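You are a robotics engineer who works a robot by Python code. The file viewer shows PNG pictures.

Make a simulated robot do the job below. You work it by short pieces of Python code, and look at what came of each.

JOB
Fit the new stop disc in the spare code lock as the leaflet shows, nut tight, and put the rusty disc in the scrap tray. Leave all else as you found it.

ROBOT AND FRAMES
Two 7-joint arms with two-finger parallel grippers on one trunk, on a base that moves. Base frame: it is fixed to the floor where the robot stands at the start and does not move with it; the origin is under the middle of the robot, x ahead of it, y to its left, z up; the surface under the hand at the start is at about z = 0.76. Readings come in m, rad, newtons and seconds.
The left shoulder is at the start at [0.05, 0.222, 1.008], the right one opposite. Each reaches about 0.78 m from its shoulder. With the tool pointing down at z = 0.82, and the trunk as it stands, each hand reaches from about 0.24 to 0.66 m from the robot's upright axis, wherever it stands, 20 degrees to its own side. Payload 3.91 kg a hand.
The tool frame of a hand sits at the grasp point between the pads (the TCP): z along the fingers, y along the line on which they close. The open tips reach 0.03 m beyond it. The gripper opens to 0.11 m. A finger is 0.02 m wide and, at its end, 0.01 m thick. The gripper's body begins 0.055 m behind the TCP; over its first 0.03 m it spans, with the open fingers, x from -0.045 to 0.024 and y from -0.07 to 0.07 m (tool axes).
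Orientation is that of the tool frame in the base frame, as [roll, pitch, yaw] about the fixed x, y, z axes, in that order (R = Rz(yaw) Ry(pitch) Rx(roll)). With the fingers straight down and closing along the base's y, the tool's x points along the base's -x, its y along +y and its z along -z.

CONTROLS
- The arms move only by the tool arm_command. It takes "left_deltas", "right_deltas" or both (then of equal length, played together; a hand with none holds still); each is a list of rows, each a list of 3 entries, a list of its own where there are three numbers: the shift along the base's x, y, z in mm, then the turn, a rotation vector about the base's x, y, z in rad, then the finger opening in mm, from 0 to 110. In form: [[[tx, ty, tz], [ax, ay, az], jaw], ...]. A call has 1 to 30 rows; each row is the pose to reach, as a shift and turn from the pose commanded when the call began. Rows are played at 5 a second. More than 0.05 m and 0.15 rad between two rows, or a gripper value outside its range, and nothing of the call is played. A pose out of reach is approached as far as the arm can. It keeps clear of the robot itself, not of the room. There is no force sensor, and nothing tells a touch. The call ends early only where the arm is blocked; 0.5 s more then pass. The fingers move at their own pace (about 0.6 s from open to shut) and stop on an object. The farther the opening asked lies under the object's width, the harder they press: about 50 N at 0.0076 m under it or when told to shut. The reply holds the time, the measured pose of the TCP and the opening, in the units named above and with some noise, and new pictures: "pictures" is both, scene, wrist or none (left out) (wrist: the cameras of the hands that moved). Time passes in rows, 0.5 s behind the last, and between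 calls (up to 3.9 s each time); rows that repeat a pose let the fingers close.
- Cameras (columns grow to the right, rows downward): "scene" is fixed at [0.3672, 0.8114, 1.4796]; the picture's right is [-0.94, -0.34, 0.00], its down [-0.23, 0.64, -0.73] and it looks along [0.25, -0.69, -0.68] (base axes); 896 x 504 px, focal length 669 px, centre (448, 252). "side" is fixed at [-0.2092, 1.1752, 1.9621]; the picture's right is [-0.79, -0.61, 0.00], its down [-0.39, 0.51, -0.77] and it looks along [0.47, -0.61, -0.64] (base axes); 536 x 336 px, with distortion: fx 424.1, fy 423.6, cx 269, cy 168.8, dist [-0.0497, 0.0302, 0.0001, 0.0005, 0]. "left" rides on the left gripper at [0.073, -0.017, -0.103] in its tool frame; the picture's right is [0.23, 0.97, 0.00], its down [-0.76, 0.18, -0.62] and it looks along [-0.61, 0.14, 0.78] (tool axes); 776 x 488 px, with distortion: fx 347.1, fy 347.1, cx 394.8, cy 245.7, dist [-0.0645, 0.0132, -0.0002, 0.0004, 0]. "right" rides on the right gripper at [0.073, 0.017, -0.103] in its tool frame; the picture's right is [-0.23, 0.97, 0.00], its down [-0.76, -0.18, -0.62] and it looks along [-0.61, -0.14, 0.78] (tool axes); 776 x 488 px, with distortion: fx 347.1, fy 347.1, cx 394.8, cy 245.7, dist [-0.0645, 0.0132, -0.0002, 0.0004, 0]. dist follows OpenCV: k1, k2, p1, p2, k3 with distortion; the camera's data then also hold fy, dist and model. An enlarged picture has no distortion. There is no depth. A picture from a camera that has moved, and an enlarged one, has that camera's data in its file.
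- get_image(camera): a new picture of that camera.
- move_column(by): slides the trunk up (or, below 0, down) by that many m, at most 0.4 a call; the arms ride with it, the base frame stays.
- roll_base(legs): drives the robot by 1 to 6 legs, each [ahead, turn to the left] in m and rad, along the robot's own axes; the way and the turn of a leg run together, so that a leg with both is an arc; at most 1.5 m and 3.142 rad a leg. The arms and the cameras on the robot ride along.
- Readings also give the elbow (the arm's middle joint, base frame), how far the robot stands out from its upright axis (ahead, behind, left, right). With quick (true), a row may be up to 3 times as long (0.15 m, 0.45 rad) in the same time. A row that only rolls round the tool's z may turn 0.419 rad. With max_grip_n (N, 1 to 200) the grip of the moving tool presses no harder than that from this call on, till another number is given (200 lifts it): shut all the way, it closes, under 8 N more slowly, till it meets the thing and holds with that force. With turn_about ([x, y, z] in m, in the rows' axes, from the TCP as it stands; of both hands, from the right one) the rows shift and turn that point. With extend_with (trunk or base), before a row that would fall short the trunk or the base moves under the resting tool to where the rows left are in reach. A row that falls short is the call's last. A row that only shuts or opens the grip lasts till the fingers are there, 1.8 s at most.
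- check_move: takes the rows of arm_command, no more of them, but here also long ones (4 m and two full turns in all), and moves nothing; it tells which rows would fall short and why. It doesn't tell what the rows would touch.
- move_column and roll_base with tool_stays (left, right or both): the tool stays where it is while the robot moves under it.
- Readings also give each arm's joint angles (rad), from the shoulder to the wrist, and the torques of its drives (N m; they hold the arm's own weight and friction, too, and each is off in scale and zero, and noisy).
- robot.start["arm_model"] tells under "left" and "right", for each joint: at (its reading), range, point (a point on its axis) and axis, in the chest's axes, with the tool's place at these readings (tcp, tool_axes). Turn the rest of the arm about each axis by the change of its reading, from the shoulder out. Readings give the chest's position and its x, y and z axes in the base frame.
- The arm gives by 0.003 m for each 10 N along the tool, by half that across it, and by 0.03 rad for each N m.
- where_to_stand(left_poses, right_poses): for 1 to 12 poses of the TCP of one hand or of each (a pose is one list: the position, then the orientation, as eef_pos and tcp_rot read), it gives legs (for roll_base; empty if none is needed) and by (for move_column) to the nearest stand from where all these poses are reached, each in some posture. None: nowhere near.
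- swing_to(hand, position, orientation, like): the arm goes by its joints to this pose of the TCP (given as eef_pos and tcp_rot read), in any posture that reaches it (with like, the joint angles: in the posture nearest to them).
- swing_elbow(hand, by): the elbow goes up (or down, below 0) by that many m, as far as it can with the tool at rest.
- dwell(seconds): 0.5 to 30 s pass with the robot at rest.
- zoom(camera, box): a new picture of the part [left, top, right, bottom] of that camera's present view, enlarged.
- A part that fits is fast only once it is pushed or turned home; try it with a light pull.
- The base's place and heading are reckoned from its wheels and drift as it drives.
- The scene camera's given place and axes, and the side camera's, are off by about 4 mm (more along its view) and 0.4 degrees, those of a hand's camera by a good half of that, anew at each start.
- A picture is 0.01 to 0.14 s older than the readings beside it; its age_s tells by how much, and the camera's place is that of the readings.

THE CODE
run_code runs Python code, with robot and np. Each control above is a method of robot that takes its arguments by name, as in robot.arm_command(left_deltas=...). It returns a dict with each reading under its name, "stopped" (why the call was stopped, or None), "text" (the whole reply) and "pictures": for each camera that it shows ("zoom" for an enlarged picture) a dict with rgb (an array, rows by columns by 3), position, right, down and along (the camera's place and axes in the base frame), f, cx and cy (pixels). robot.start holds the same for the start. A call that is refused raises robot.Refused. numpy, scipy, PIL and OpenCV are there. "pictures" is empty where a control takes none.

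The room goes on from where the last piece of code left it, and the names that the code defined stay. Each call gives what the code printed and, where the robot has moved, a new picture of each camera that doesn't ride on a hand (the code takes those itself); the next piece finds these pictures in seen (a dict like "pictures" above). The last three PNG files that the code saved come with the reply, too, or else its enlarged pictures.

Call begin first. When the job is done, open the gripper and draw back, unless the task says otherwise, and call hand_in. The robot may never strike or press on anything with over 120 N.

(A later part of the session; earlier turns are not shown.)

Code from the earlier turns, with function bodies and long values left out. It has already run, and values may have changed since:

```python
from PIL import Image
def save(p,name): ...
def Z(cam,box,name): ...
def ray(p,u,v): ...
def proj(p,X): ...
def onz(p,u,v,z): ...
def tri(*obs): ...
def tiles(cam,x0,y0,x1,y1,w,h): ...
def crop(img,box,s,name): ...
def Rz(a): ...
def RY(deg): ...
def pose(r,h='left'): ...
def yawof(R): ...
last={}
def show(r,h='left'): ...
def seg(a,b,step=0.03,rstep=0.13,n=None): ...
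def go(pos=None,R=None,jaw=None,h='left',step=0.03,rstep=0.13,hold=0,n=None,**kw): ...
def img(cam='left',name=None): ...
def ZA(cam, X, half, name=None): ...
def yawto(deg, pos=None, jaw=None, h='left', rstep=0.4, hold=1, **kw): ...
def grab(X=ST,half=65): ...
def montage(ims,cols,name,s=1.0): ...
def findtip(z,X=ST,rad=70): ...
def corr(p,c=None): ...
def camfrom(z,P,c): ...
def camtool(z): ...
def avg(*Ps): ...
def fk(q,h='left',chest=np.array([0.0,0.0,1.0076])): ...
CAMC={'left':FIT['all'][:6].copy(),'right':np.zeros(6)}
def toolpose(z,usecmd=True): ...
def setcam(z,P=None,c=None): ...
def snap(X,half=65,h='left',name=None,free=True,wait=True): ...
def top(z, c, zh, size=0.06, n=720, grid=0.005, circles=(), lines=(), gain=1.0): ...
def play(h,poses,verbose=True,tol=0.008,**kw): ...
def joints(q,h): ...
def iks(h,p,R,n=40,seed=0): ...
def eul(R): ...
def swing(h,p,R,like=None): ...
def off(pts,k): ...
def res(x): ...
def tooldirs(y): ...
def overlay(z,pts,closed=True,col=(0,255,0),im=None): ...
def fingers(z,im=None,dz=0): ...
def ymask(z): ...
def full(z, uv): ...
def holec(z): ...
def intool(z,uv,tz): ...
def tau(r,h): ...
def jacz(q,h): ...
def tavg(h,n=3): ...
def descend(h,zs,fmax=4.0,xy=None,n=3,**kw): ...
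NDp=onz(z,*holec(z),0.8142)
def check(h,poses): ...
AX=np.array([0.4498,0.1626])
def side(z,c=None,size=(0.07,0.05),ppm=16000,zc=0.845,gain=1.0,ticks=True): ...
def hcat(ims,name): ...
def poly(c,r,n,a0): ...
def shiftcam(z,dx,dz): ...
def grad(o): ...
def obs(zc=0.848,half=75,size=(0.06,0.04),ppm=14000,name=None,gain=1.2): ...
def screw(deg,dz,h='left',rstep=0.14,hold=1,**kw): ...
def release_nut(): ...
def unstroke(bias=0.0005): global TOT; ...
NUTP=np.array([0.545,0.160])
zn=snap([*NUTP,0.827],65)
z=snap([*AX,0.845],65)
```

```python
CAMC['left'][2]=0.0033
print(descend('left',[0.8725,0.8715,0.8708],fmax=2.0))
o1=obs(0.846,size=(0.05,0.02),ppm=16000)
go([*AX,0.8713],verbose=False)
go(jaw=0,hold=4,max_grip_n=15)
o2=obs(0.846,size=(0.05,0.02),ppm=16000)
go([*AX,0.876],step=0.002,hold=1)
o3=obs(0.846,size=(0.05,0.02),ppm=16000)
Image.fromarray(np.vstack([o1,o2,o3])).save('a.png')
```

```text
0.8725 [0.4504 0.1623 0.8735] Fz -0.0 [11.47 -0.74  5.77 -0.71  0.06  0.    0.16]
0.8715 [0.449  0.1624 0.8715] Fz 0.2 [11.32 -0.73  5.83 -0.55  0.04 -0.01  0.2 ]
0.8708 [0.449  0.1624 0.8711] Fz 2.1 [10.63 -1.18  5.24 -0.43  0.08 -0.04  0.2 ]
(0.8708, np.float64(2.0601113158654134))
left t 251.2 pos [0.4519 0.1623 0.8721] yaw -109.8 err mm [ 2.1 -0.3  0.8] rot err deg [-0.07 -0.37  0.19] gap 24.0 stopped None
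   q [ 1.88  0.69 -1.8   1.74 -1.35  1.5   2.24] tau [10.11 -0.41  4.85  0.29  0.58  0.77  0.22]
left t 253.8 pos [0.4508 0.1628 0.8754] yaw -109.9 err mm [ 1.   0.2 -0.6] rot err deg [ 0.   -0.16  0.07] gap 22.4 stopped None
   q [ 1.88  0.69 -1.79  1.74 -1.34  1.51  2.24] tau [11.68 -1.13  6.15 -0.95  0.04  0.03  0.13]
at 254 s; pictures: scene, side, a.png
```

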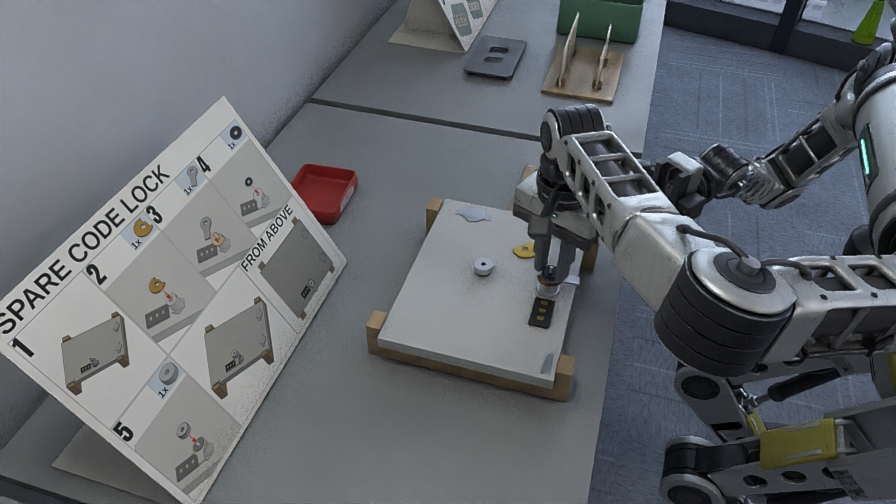

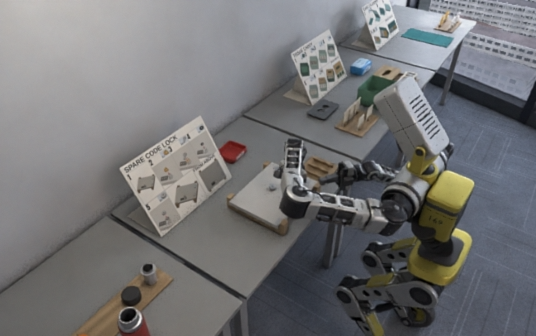

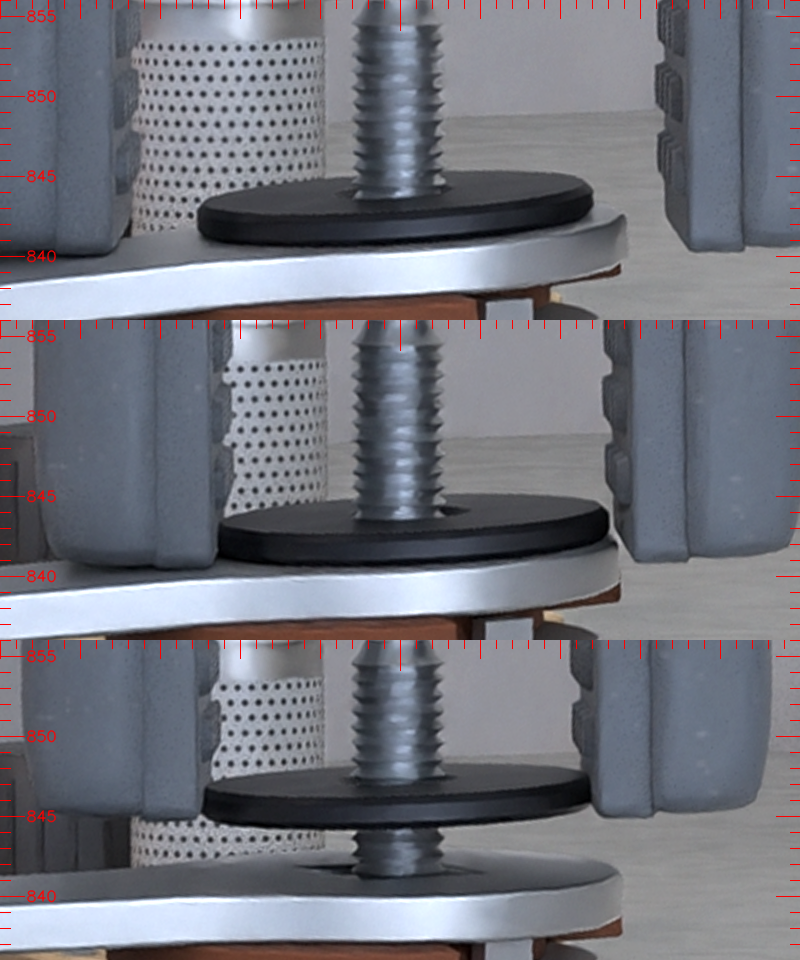

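```python
go([*AX,0.893],step=0.003,hold=1)
o=obs(0.852,size=(0.05,0.04),ppm=12000); zw=snap([*AX,0.865],65)
WASP=np.array([0.515,0.215])
go([*AX,0.905],verbose=False); go([*WASP,0.90],step=0.02,verbose=False); go([*WASP,0.848],step=0.01,hold=1)
print(descend('left',[0.846,0.844,0.843,0.842,0.841,0.840],fmax=1.2))
z=snap([*WASP,0.814],65)
hcat([o,zw],'a.png'); save(z,'b.png')
```

```text
left t 255.3 pos [0.4508 0.1622 0.8922] yaw -109.9 err mm [ 1.  -0.4 -0.8] rot err deg [ 0.11 -0.2   0.07] gap 22.4 stopped None
   q [ 1.91  0.69 -1.78  1.73 -1.32  1.55  2.23] tau [11.78 -1.02  5.44 -0.92  0.11  0.08  0.19]
left t 259.6 pos [0.5137 0.2161 0.8471] yaw -109.8 err mm [-1.3  1.1 -0.9] rot err deg [ 0.2  -0.11  0.19] gap 22.4 stopped None
   q [ 1.8   0.68 -1.82  1.45 -1.39  1.48  1.97] tau [12.82 -1.5   5.57 -0.47  0.1  -0.02  0.09]
0.8460 [0.5144 0.2149 0.8468] Fz -0.0 [12.62 -0.74  5.85 -0.32  0.06 -0.    0.17]
0.8440 [0.5139 0.2154 0.8437] Fz -0.0 [12.78 -0.57  5.6  -0.47  0.06 -0.02  0.14]
0.8430 [0.5144 0.2143 0.8428] Fz 0.1 [12.69 -0.71  5.65 -0.2   0.01 -0.01  0.18]
0.8420 [0.5147 0.2164 0.8423] Fz 1.0 [12.29 -0.48  5.4  -0.24  0.1   0.05  0.14]
0.8410 [0.5147 0.2164 0.8419] Fz 1.9 [11.88 -0.82  5.05 -0.05  0.1  -0.    0.15]
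(0.841, np.float64(1.9472513316237843))
at 270 s; pictures: scene, side, a.png, b.png
```

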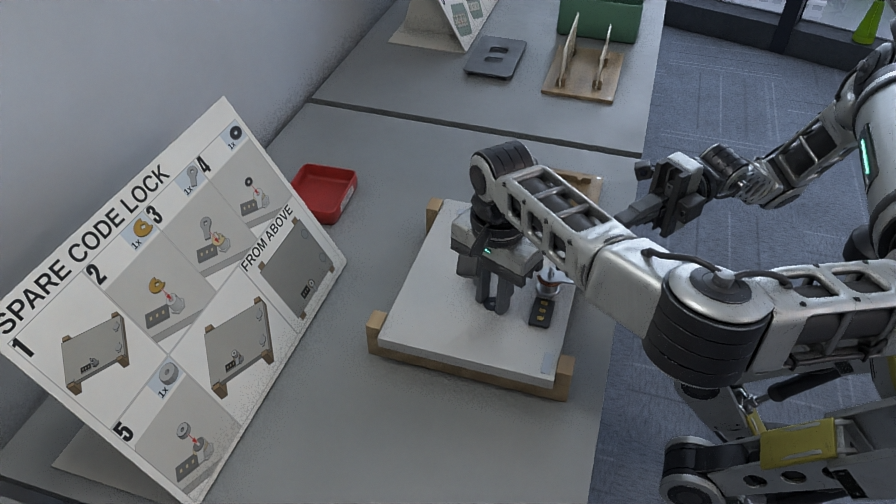

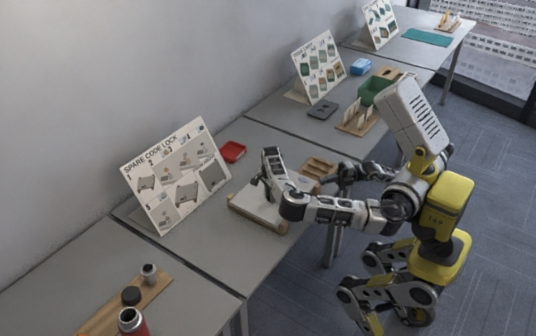

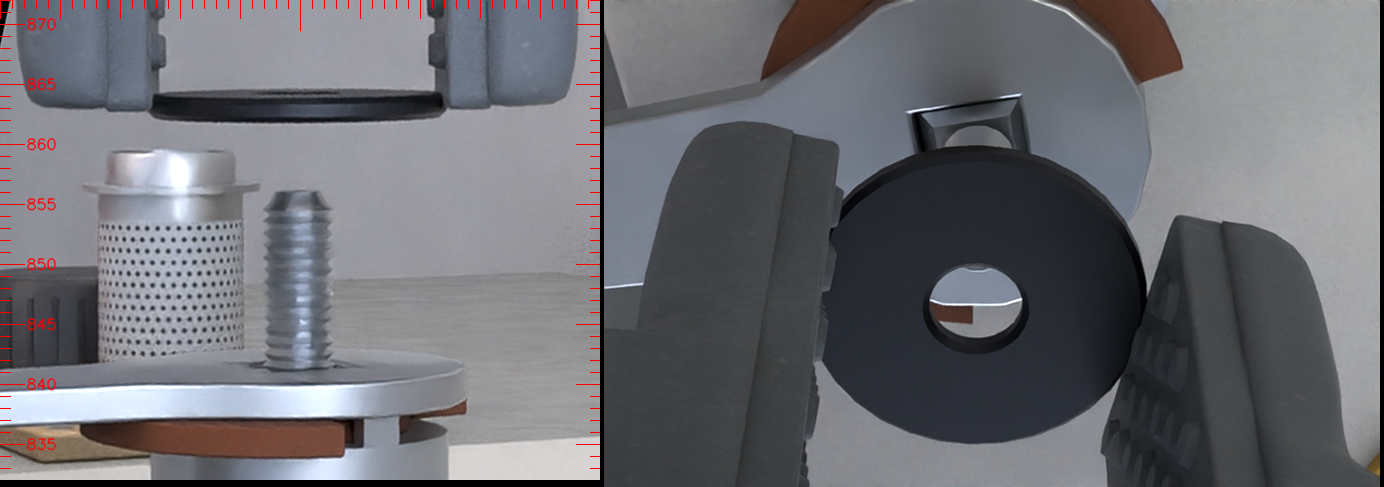

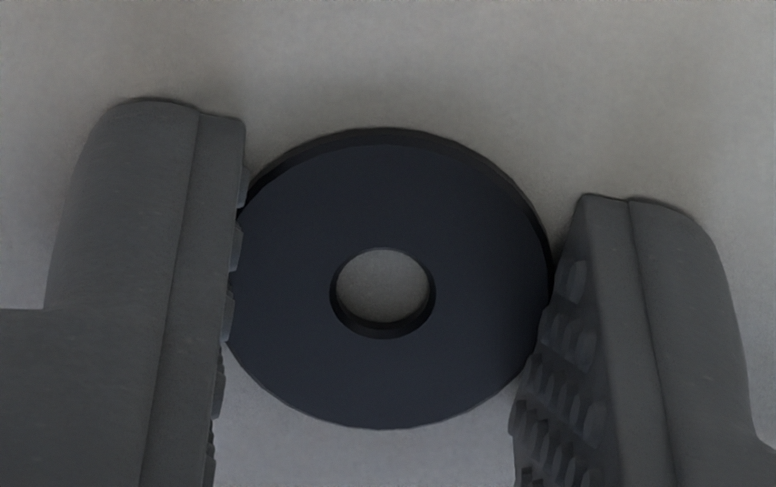

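```python
go([*WASP,0.8424],verbose=False); go(jaw=34,hold=2,verbose=False); go([*WASP,0.87],step=0.01,verbose=False)
zw=snap([*WASP,0.814],65)
go([*WASP,0.905],verbose=False); yawto(182.8)
ex=np.array([np.cos(np.radians(2.8)),np.sin(np.radians(2.8))]); ey=np.array([-ex[1],ex[0]])
CG=AX-0.029*ex
go([*CG,0.905],jaw=26,verbose=False); go([*CG,0.880],step=0.01,hold=1)
z=snap([*(AX-0.012*ex),0.841],110); ZCAM0=z
hcat([top(zw,WASP,0.814,0.04,480,gain=1.5),top(z,AX-0.012*ex,0.8411,0.07,840,gain=1.3)],'a.png')
```

```text
left t 277.9 pos [0.4204 0.1612 0.8811] yaw -177.3 err mm [-0.4  0.   1.1] rot err deg [ 0.09 -0.05 -0.11] gap 27.5 stopped None
   q [ 1.85  0.74 -1.72  1.87 -1.36  1.56  1.15] tau [10.24 -0.99  5.74 -0.62  0.06 -0.02  0.14]
at 278 s; pictures: scene, side, a.png
```

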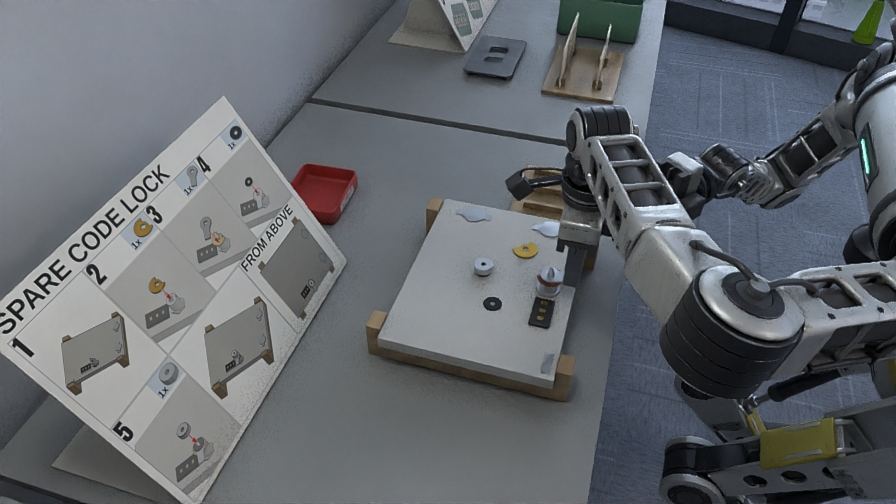

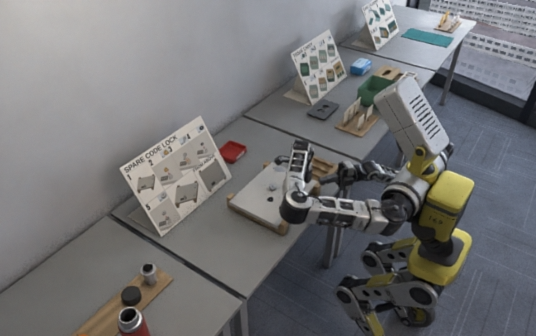

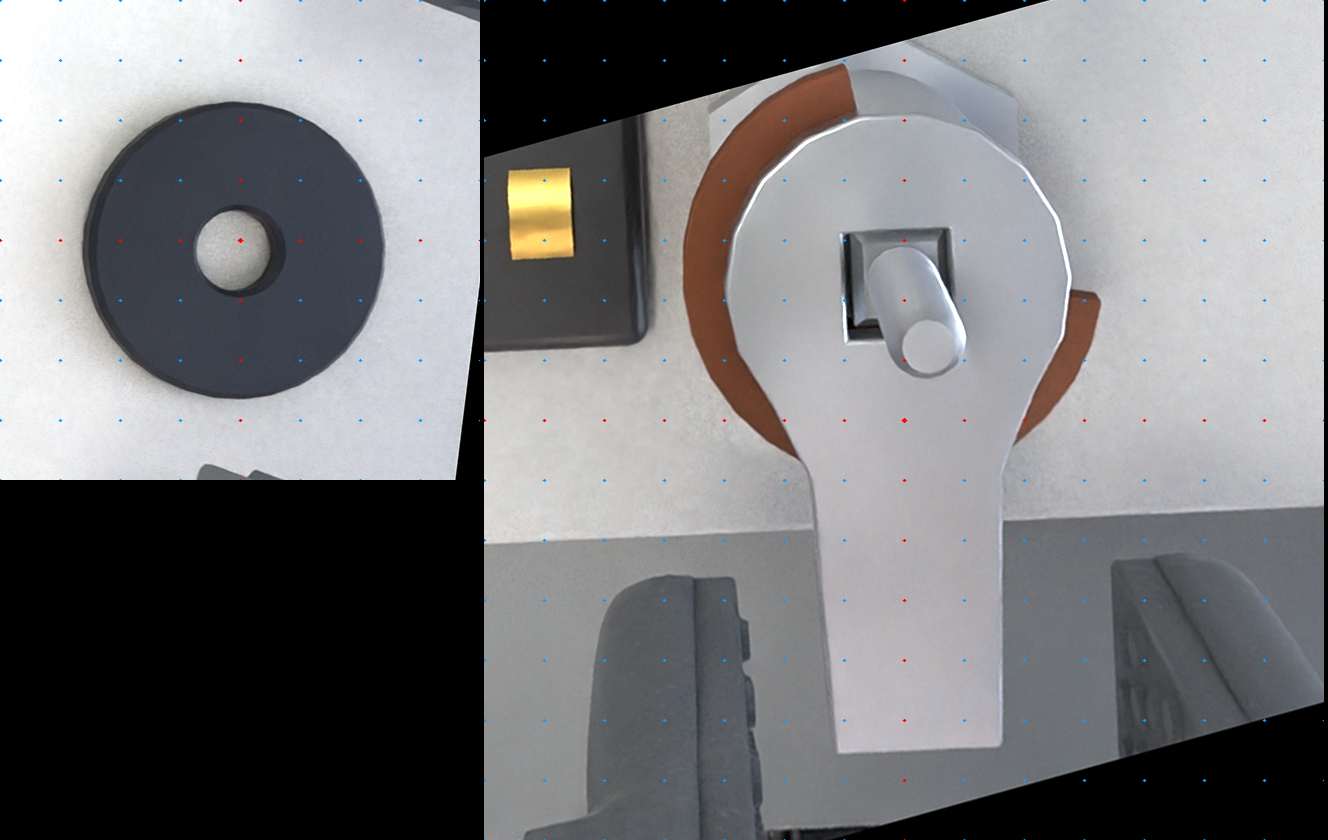

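```python
go([*CG,0.8678],step=0.005,hold=1)
go(jaw=0,hold=4,max_grip_n=25)
o1=obs(0.846,size=(0.07,0.025),ppm=14000,half=90); z1=snap([*(AX-0.012*ex),0.841],110)
go([*CG,0.874],step=0.002,hold=1)
o2=obs(0.846,size=(0.07,0.025),ppm=14000,half=90)
Image.fromarray(np.vstack([o1,o2])).save('a.png'); save(z1,'b.png')
```

```text
left t 279.4 pos [0.4207 0.1614 0.8684] yaw -177.3 err mm [-0.1  0.2  0.6] rot err deg [ 0.09 -0.05 -0.11] gap 26.7 stopped None
   q [ 1.83  0.75 -1.73  1.88 -1.39  1.53  1.15] tau [10.21 -0.42  5.31 -0.01  0.   -0.04  0.21]
left t 281.2 pos [0.4206 0.1609 0.8683] yaw -177.1 err mm [-0.2 -0.3  0.5] rot err deg [-0.02 -0.06  0.06] gap 14.4 stopped None
   q [ 1.83  0.75 -1.73  1.88 -1.39  1.53  1.16] tau [10.65 -0.58  5.37 -0.57  0.04  0.03  0.21]
left t 282.8 pos [0.421  0.1614 0.8737] yaw -177.1 err mm [ 0.2  0.2 -0.3] rot err deg [-0.02 -0.06  0.06] gap 14.4 stopped None
   q [ 1.84  0.74 -1.72  1.87 -1.37  1.54  1.16] tau [11.15 -1.2   6.31 -0.62  0.11  0.09  0.2 ]
at 283 s; pictures: scene, side, a.png, b.png
```

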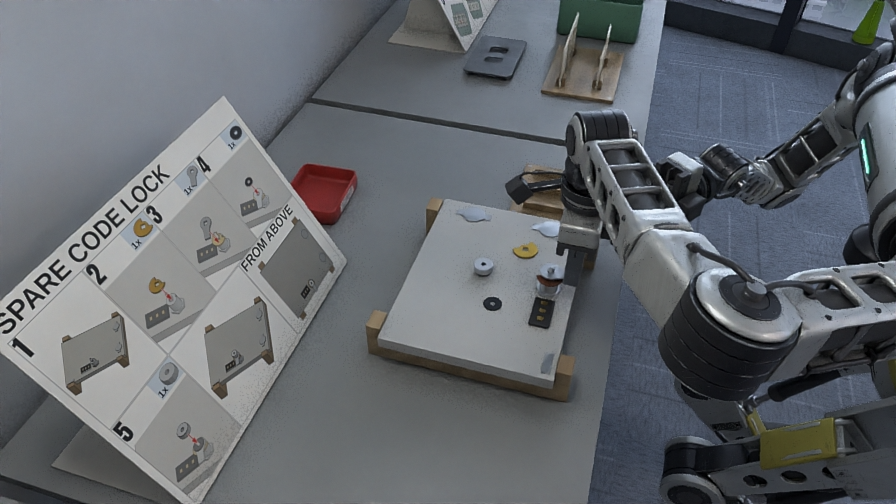

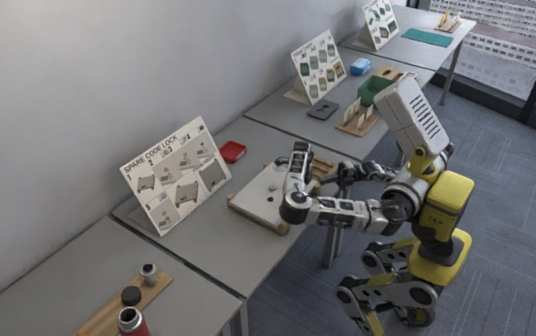

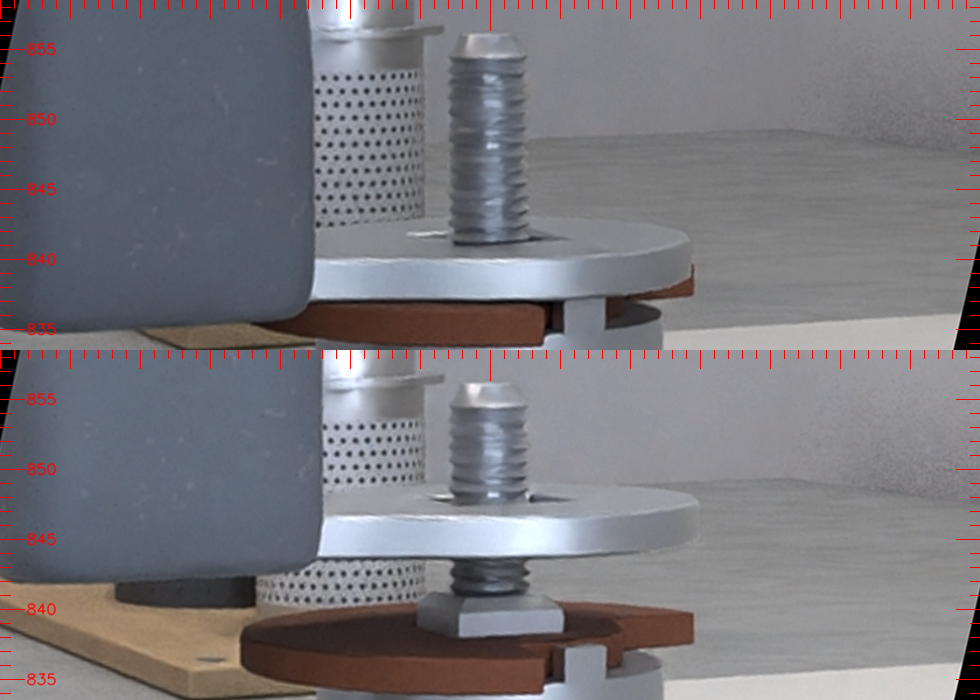

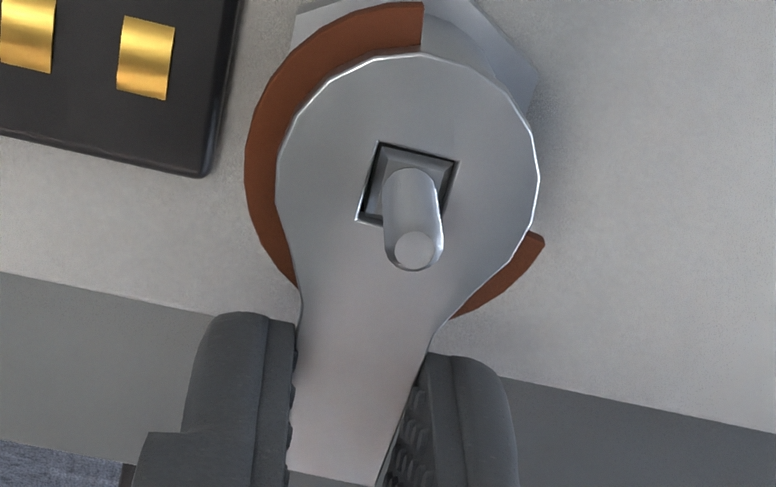

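```python
go([*CG,0.892],step=0.003,hold=1,verbose=False)
CAMP=np.array([0.505,0.272])
go([*CG,0.905],verbose=False); go([*CAMP,0.90],step=0.02,verbose=False); go([*CAMP,0.848],step=0.01,hold=1)
print(descend('left',[0.846,0.843,0.842,0.841,0.840],fmax=1.2))
go([*CAMP,0.8423],verbose=False); go(jaw=26,hold=2,verbose=False); go([*CAMP,0.87],step=0.01,verbose=False)
zc=snap([*(CAMP+0.017*ex),0.8145],110)
go([*CAMP,0.905],verbose=False); yawto(137.8); go([*AX,0.905],jaw=46,verbose=False); go([*AX,0.878],step=0.01,hold=1)
z=snap([*AX,0.839],80)
hcat([top(zc,CAMP+0.017*ex,0.8145,0.07,560),top(z,AX,0.8386,0.05,700,gain=1.3)],'a.png')
```

```text
left t 288.4 pos [0.5044 0.2746 0.8471] yaw -177.1 err mm [-0.6  2.6 -0.9] rot err deg [-0.02 -0.06  0.06] gap 14.4 stopped None
   q [ 1.76  0.83 -1.76  1.48 -1.44  1.54  0.69] tau [11.87 -0.11  5.98  0.27 -0.02 -0.1   0.13]
0.8460 [0.5044 0.2741 0.8457] Fz -0.0 [12.03 -0.89  5.84 -0.08  0.07 -0.04  0.15]
0.8430 [0.5045 0.2726 0.8424] Fz -0.1 [12.19 -0.69  5.68 -0.21  0.06 -0.08  0.18]
0.8420 [0.506  0.2731 0.8411] Fz -0.0 [12.02 -0.83  5.88 -0.1  -0.01 -0.05  0.18]
0.8410 [0.506  0.2731 0.8411] Fz 2.7 [10.76 -1.02  5.05 -0.01  0.12 -0.05  0.18]
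(0.841, np.float64(2.726039750069663))
left t 303.5 pos [0.4488 0.1634 0.8779] yaw 138.1 err mm [-1.   0.8 -0.1] rot err deg [-0.11  0.02  0.32] gap 46.3 stopped None
   q [ 1.8   0.7  -1.68  1.74 -1.39  1.58  0.3 ] tau [11.08 -1.13  5.67 -0.44 -0.02 -0.1   0.18]
at 304 s; pictures: scene, side, a.png
```

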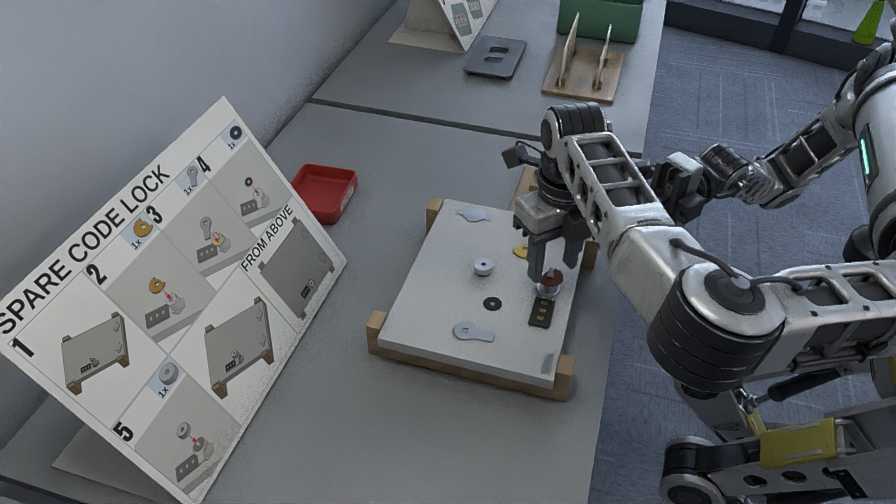

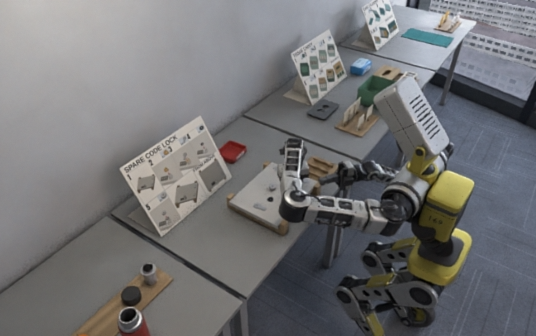

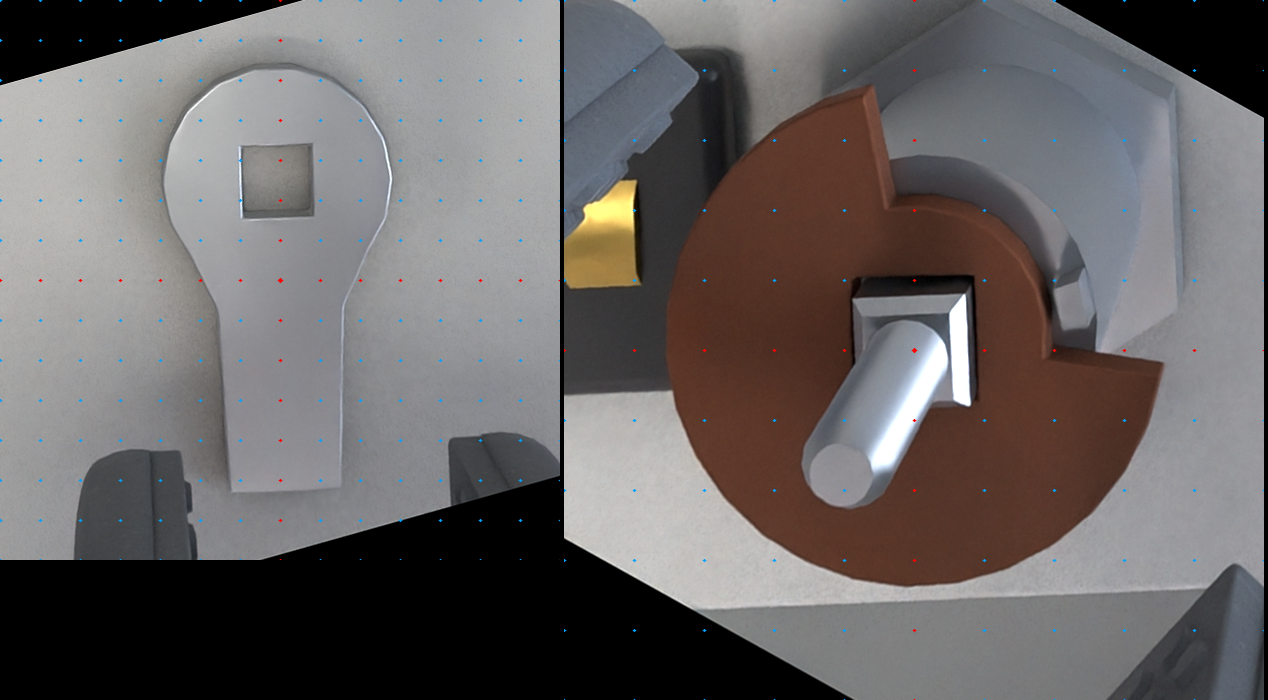

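```python
go([*AX,0.8655],step=0.005,hold=1)
go(jaw=0,hold=4,max_grip_n=20)
ZR=snap([*AX,0.839],80)
go([*AX,0.872],step=0.002,hold=1)
o=obs(0.846,size=(0.06,0.03),ppm=13000)
hcat([ZR,o],'a.png')
```

```text
left t 304.9 pos [0.4495 0.163  0.8649] yaw 138.1 err mm [-0.3  0.4 -0.6] rot err deg [-0.11  0.02  0.32] gap 46.3 stopped None
   q [ 1.78  0.7  -1.69  1.74 -1.41  1.56  0.3 ] tau [11.48 -0.92  5.6   0.3   0.   -0.2   0.22]
left t 306.9 pos [0.4493 0.1628 0.8648] yaw 138.1 err mm [-0.5  0.2 -0.7] rot err deg [-0.11  0.02  0.32] gap 34.6 stopped None
   q [ 1.78  0.7  -1.69  1.74 -1.41  1.56  0.3 ] tau [11.57 -0.39  5.73 -0.48  0.03 -0.09  0.17]
left t 308.5 pos [0.4505 0.1623 0.8739] yaw 138.1 err mm [ 0.7 -0.3  1.9] rot err deg [-0.01 -0.07  0.32] gap 34.6 stopped None
   q [ 1.81  0.7  -1.71  1.74 -1.39  1.56  0.3 ] tau [11.62 -1.11  5.59 -0.76  0.14 -0.15  0.12]
at 309 s; pictures: scene, side, a.png
```

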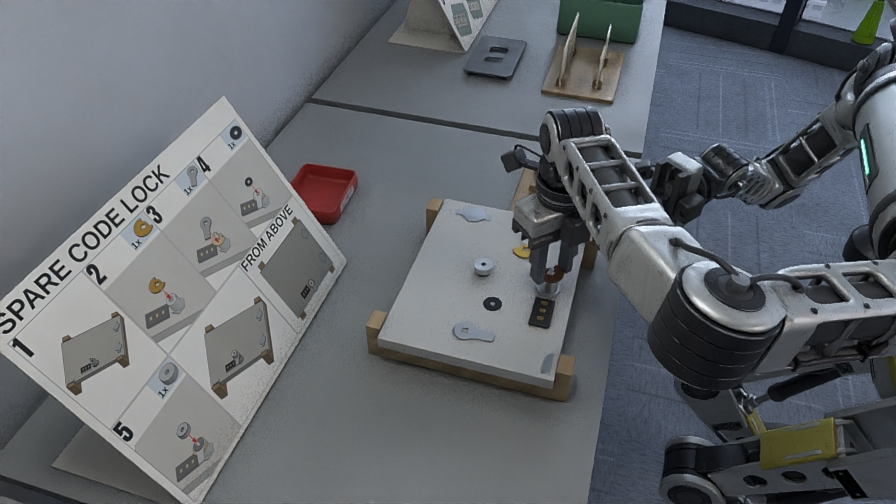

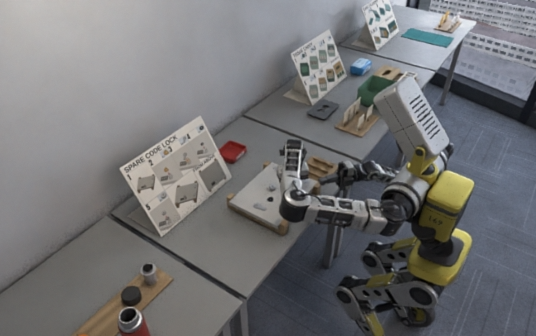

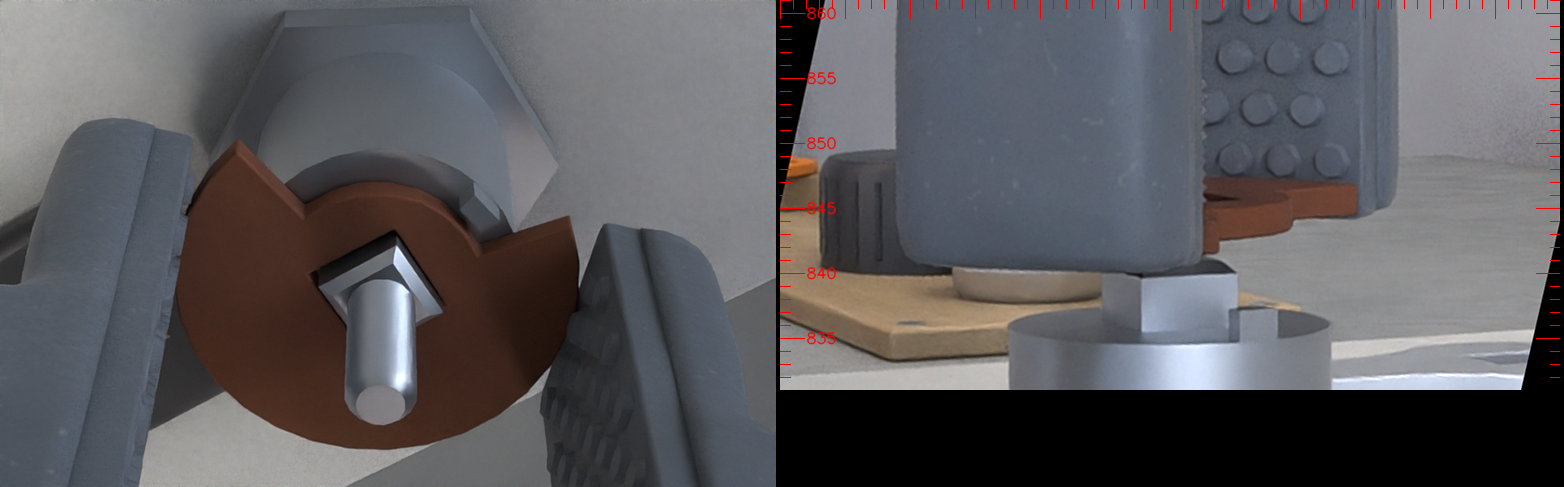

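```python
go([*AX,0.892],step=0.003,hold=1,verbose=False)
RUSP=np.array([0.585,0.222])
go([*AX,0.905],verbose=False); go([*RUSP,0.90],step=0.02,verbose=False); go([*RUSP,0.848],step=0.01,hold=1)
print(descend('left',[0.846,0.843,0.842,0.841,0.840],fmax=1.2))
go([*RUSP,0.8423],verbose=False); go(jaw=46,hold=2,verbose=False); go([*RUSP,0.90],step=0.012,verbose=False)
go([*NDp[:2],0.90],step=0.025,verbose=False); go([*NDp[:2],0.862],step=0.01,hold=1)
z=snap(NDp,80); NDl=onz(z,*holec(z),0.8145); print(NDl)
def discpoly(c,a):
    t=np.radians(np.r_[np.linspace(100,350,40),np.linspace(-10,100,20)]-90+a); r=np.r_[np.full(40,0.0178),np.full(20,0.0095)]
    return np.c_[c[0]+r*np.cos(t),c[1]+r*np.sin(t)]
hcat([top(z,NDl,0.8145,0.05,700,lines=[discpoly(NDl,2.8),poly(NDl,0.00636,4,47.8)]),snap(NDp,0)],'a.png')
```

```text
left t 314.7 pos [0.5851 0.2216 0.8476] yaw 138.1 err mm [ 0.1 -0.4 -0.4] rot err deg [-0.11  0.02  0.32] gap 34.6 stopped None
   q [ 1.69  0.48 -1.7   0.98 -1.44  1.56 -0.24] tau [14.62  0.29  4.6   0.05  0.05 -0.11  0.22]
0.8460 [0.5855 0.2215 0.8448] Fz -0.0 [14.95  0.04  4.93 -0.17  0.08 -0.04  0.18]
0.8430 [0.5852 0.2219 0.842 ] Fz 0.3 [14.75 -0.12  4.88 -0.22  0.06 -0.05  0.16]
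0.8420 [0.5847 0.2196 0.8419] Fz 1.2 [14.34 -0.21  4.54 -0.21  0.04  0.01  0.16]
(0.842, np.float64(1.2068643375222565))
left t 326.6 pos [0.501  0.0965 0.8622] yaw 138.1 err mm [-0.2  0.5  0.2] rot err deg [-0.11  0.02  0.32] gap 45.7 stopped None
   q [ 1.75  0.42 -1.69  1.42 -1.4   1.55  0.26] tau [12.87  0.04  5.39 -0.26  0.07 -0.08  0.16]
Traceback (most recent call last):
  File "code43", line 8, in <module>
    z=snap(NDp,80); NDl=onz(z,*holec(z),0.8145); print(NDl)
                               ~~~~~^^^
  File "code21", line 11, in holec
    k=max(ks,key=lambda k:stt[k,4]); return cen[k]
ValueError: max() iterable argument is empty
at 327 s; pictures: scene, side, 609_zoom.png
```

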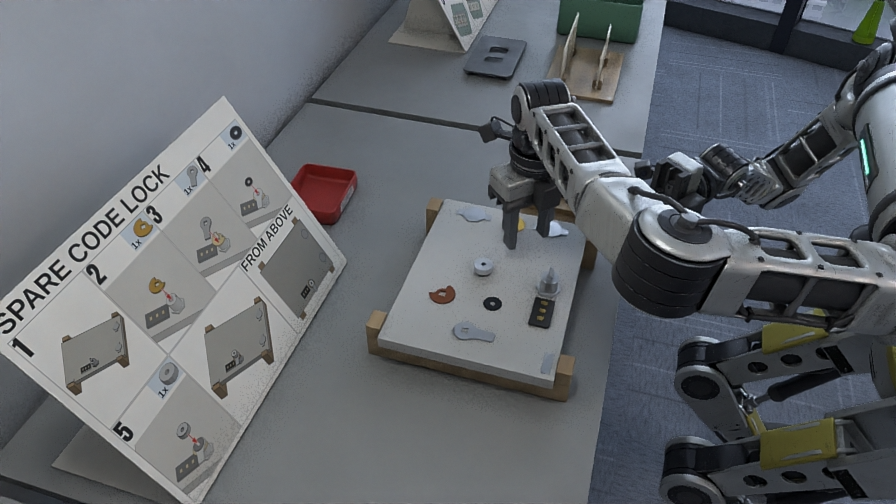

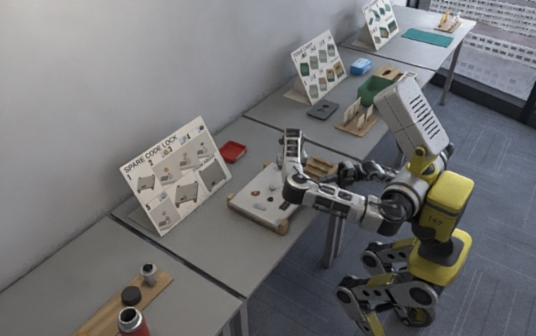

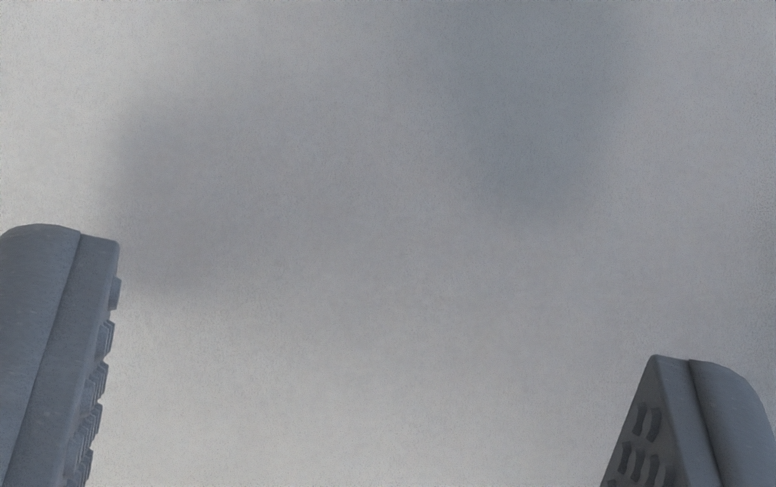

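```python
z=snap(NDp,0,name='a.png')
p=Z('scene',[460,185,610,285],'b.png')
print(NDp, last['r']['text'])
pr=img('right','c.png')
```

```text
[0.5012 0.096  0.8142] time_s: 327.7
left_eef_pos: [0.501, 0.0965, 0.8624]
left_tcp_rot: [3.14, -0.001, -0.731]
left_finger_gap: 0.0457
left_joint angles: [1.749, 0.421, -1.691, 1.419, -1.403, 1.55, 0.255]
left_joint torques: [13.19, -0.11, 5.65, -0.61, 0.06, -0.05, 0.16]
left_elbow: [0.3269, 0.3258, 1.0554]
right_eef_pos: [0.3635, 0.0538, 0.8838]
right_tcp_rot: [-1.573, 0.001, -0.613]
right_finger_gap: 0.0003
right_joint angles: [0.241, 0.37, -0.801, 2.332, -2.848, 0.614, 1.765]
right_joint torques: [7.47, -1.0, 2.83, 6.93, -0.16, -0.86, -0.03]
right_elbow: [0.1337, -0.3168, 0.7341]
trunk travel left (down, up): [-0.25, 0.232]
robot x, y, heading: [0.0009, -0.0031, 0.001]
stands out: [0.593, 0.293, 0.391, 0.385]
chest position: [0.0, -0.0003, 1.0072]
chest axes: [[1.0, 0.0, 0.0], [0.0, 1.0, 0.0], [0.0, 0.0, 1.0]]
at 328 s; pictures: scene, side, a.png, b.png, c.png
```

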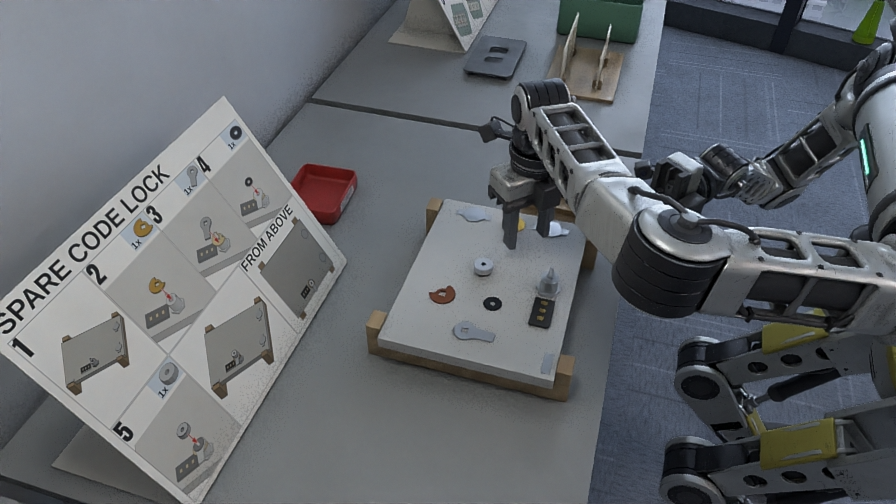

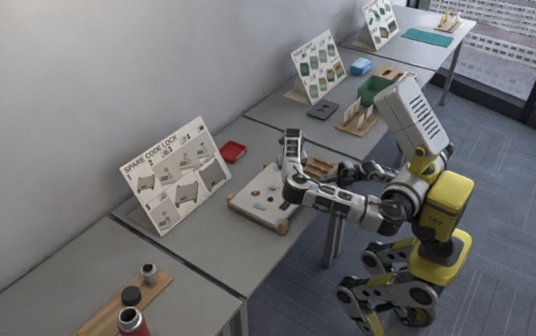

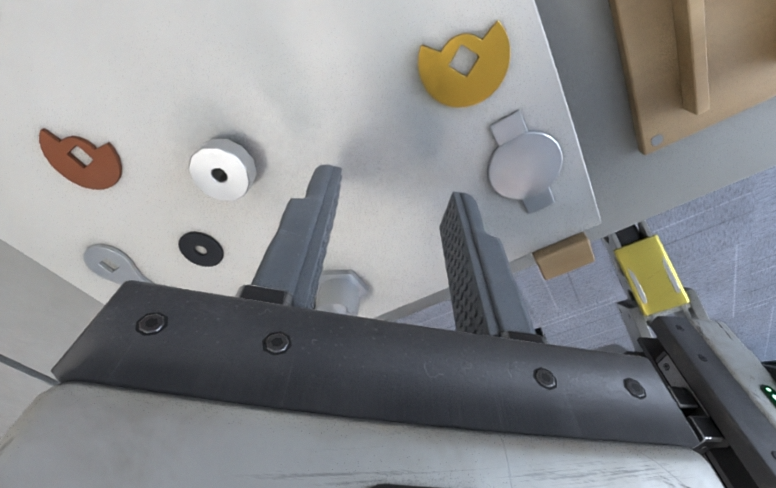

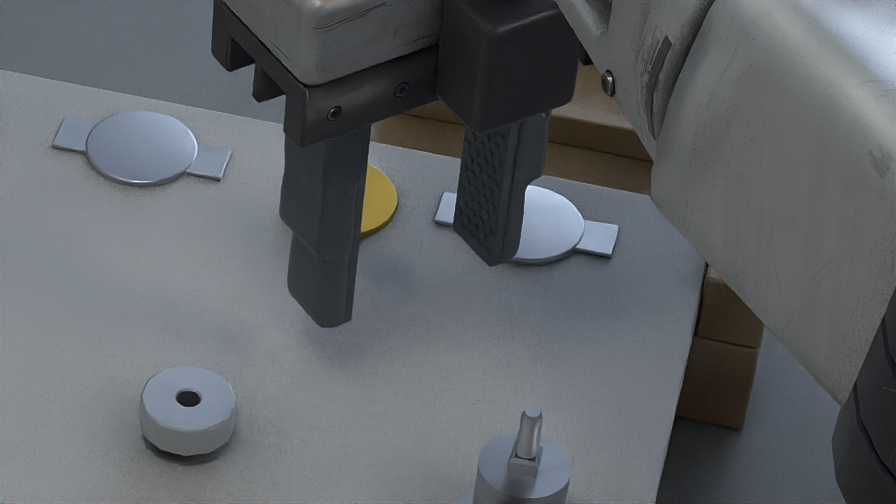

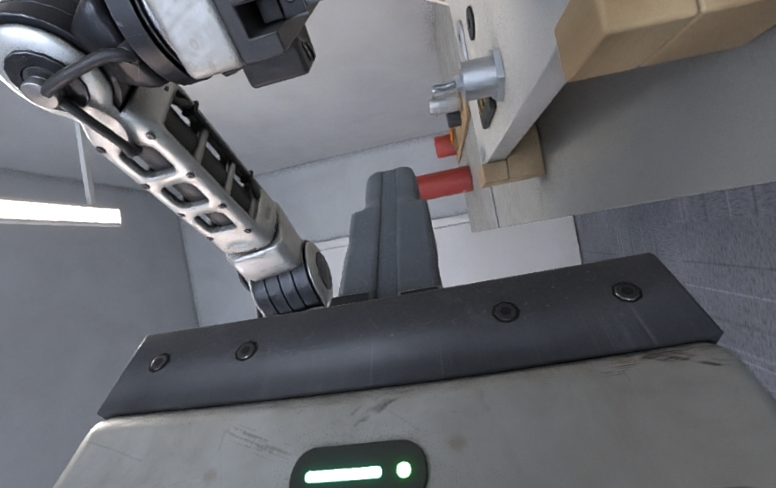

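```python
z=snap(NDp,0); X=onz(z,465,61,0.8145); print(X, np.linalg.norm(X-NDp))
go([X[0],X[1],0.875],step=0.015,hold=1)
z=snap(X,80); NDl=onz(z,*holec(z),0.8145); print(NDl)
def discpoly(c,a):
    t=np.radians(np.r_[np.linspace(10,260,40),np.linspace(-100,10,20)]+a); r=np.r_[np.full(40,0.0178),np.full(20,0.0095)]
    return np.c_[c[0]+r*np.cos(t),c[1]+r*np.sin(t)]
zz=snap(X,140)
hcat([top(z,NDl,0.8145,0.05,700,lines=[discpoly(NDl,2.8),poly(NDl,0.00636,4,47.8)]),top(zz,NDl,0.814,0.12,700,grid=0.01)],'a.png')
```

```text
[0.5323 0.0475 0.8145] 0.05764340889804736
left t 329.6 pos [0.5308 0.047  0.8746] yaw 138.1 err mm [-1.5 -0.5 -0.4] rot err deg [-0.11  0.02  0.32] gap 45.7 stopped None
   q [ 1.74  0.21 -1.67  1.14 -1.39  1.58  0.19] tau [14.19  0.22  5.23 -0.62 -0.01 -0.08  0.16]
[0.5333 0.047  0.8145]
at 331 s; pictures: scene, side, a.png
```

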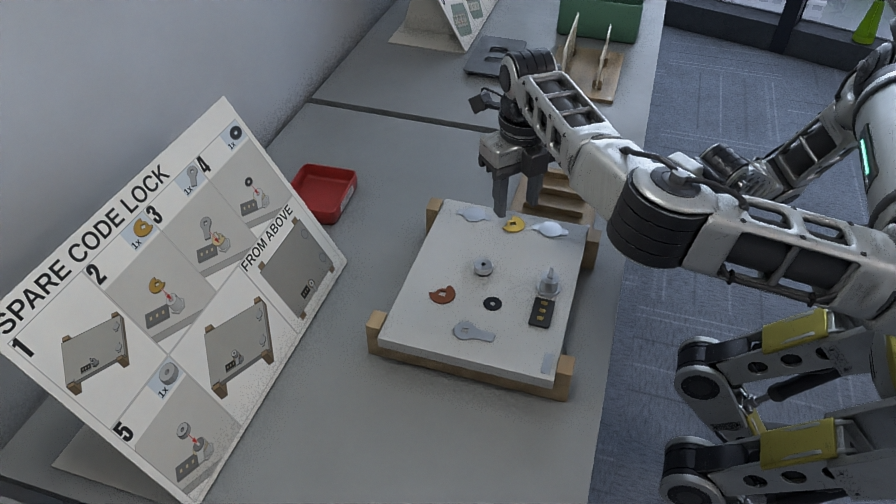

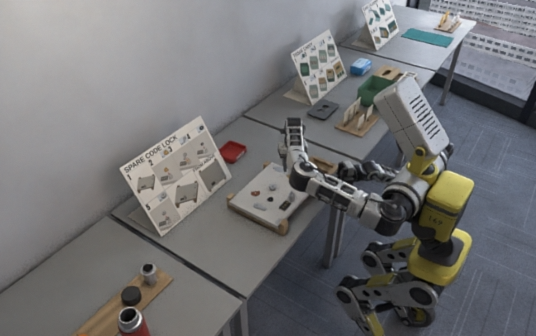

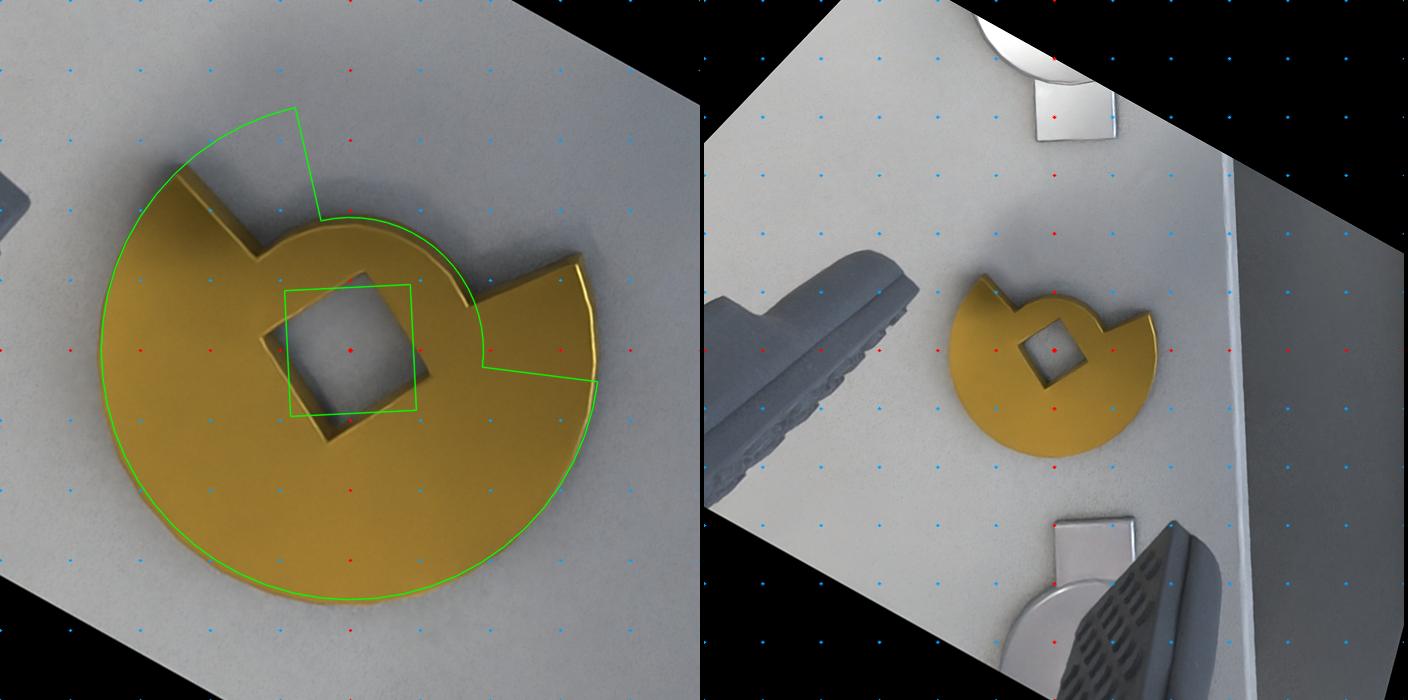

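```python
NDl=NDl+[-0.0004,0.0003,0]
yawto(168,jaw=44); go([*NDl[:2],0.850],step=0.008,hold=1)
z=snap(NDl,80); c=onz(z,*holec(z),0.8140); print(c, intool(z,holec(z),0.036)*1000)
Image.fromarray(fingers(z,fingers(z),0.008)).save('a.png')
```

```text
left t 332.8 pos [0.5312 0.0462 0.8498] yaw 168.0 err mm [-1.7 -1.1 -0.2] rot err deg [-0.01  0.12  0.03] gap 44.5 stopped None
   q [ 1.73  0.21 -1.74  1.14 -1.38  1.52  0.71] tau [13.69  0.71  5.12 -0.66  0.03 -0.11  0.16]
[0.5326 0.0474 0.814 ] [ 0.0034 -0.8199 36.    ]
at 333 s; pictures: scene, side, a.png
```

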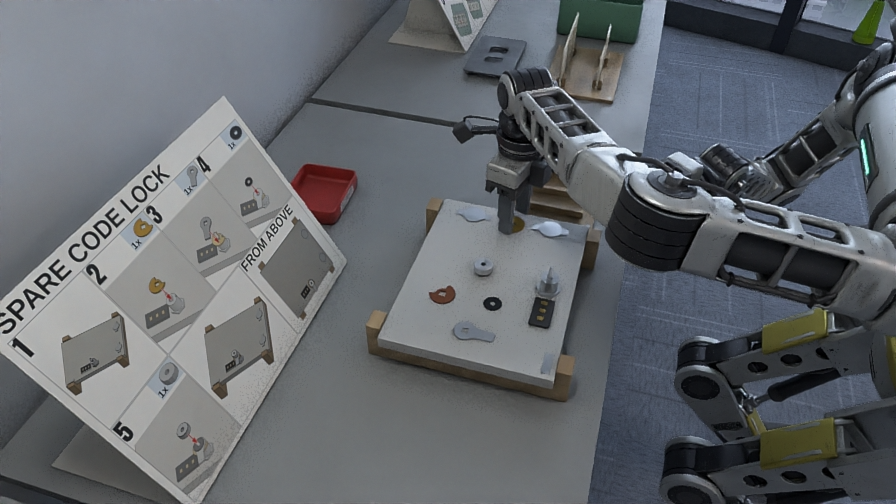

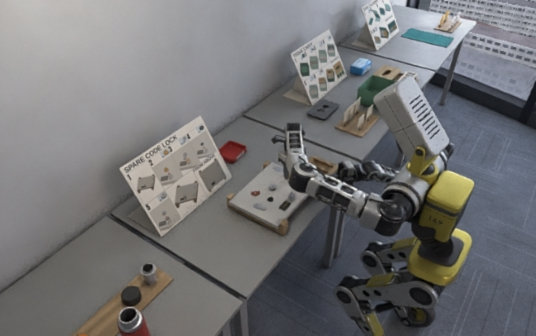

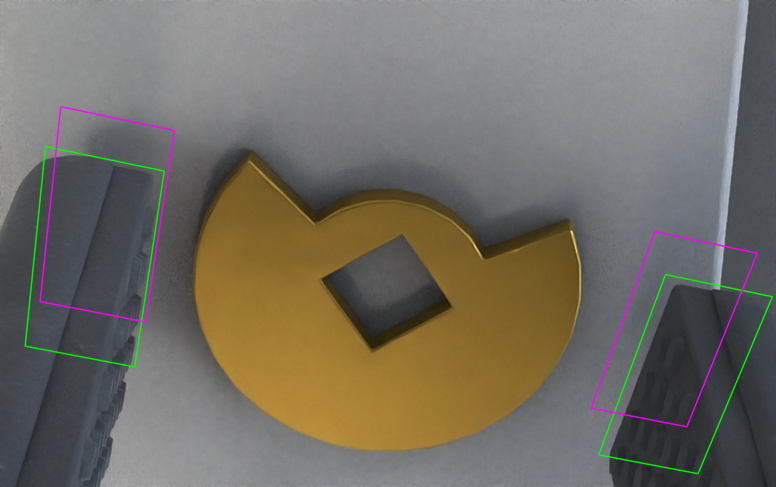

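```python
xy=NDl[:2]+[0.0001,0.0006]
print(descend('left',[0.846,0.843,0.842,0.841],fmax=1.0,xy=xy))
go([*xy,0.8423],verbose=False); go(jaw=0,hold=4,max_grip_n=25)
go([*xy,0.86],step=0.005,verbose=False); go([*xy,0.905],step=0.015,verbose=False)
yawto(137.8,rstep=0.15)
go([*AX,0.905],step=0.02,verbose=False); go([*AX,0.892],step=0.006,hold=1)
z=snap([*AX,0.860],70)
hcat([z,obs(0.853,size=(0.05,0.04),ppm=13000)],'a.png')
```

```text
0.8460 [0.5328 0.0479 0.8445] Fz -0.0 [14.28  0.34  5.19 -0.29  0.01 -0.    0.17]
0.8430 [0.5328 0.0477 0.8425] Fz 0.6 [14.05  0.39  4.91 -0.4   0.03 -0.04  0.16]
0.8420 [0.5333 0.047  0.8418] Fz 2.3 [13.13  0.37  4.62 -0.07  0.17  0.18  0.17]
(0.842, np.float64(2.328186618728878))
left t 341.3 pos [0.5331 0.0471 0.8421] yaw 168.0 err mm [ 0.1 -0.8 -0.2] rot err deg [-0.01  0.12  0.03] gap 34.7 stopped None
   q [ 1.72  0.21 -1.74  1.15 -1.38  1.5   0.71] tau [14.18  0.16  5.06 -0.51  0.09 -0.07  0.19]
left t 347.5 pos [0.4498 0.1621 0.8931] yaw 137.9 err mm [ 0.  -0.5  1.1] rot err deg [-0.06 -0.02  0.09] gap 34.4 stopped None
   q [ 1.83  0.7  -1.67  1.73 -1.37  1.61  0.29] tau [11.45  0.01  5.44  0.   -0.01 -0.13  0.24]
at 348 s; pictures: scene, side, a.png
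```

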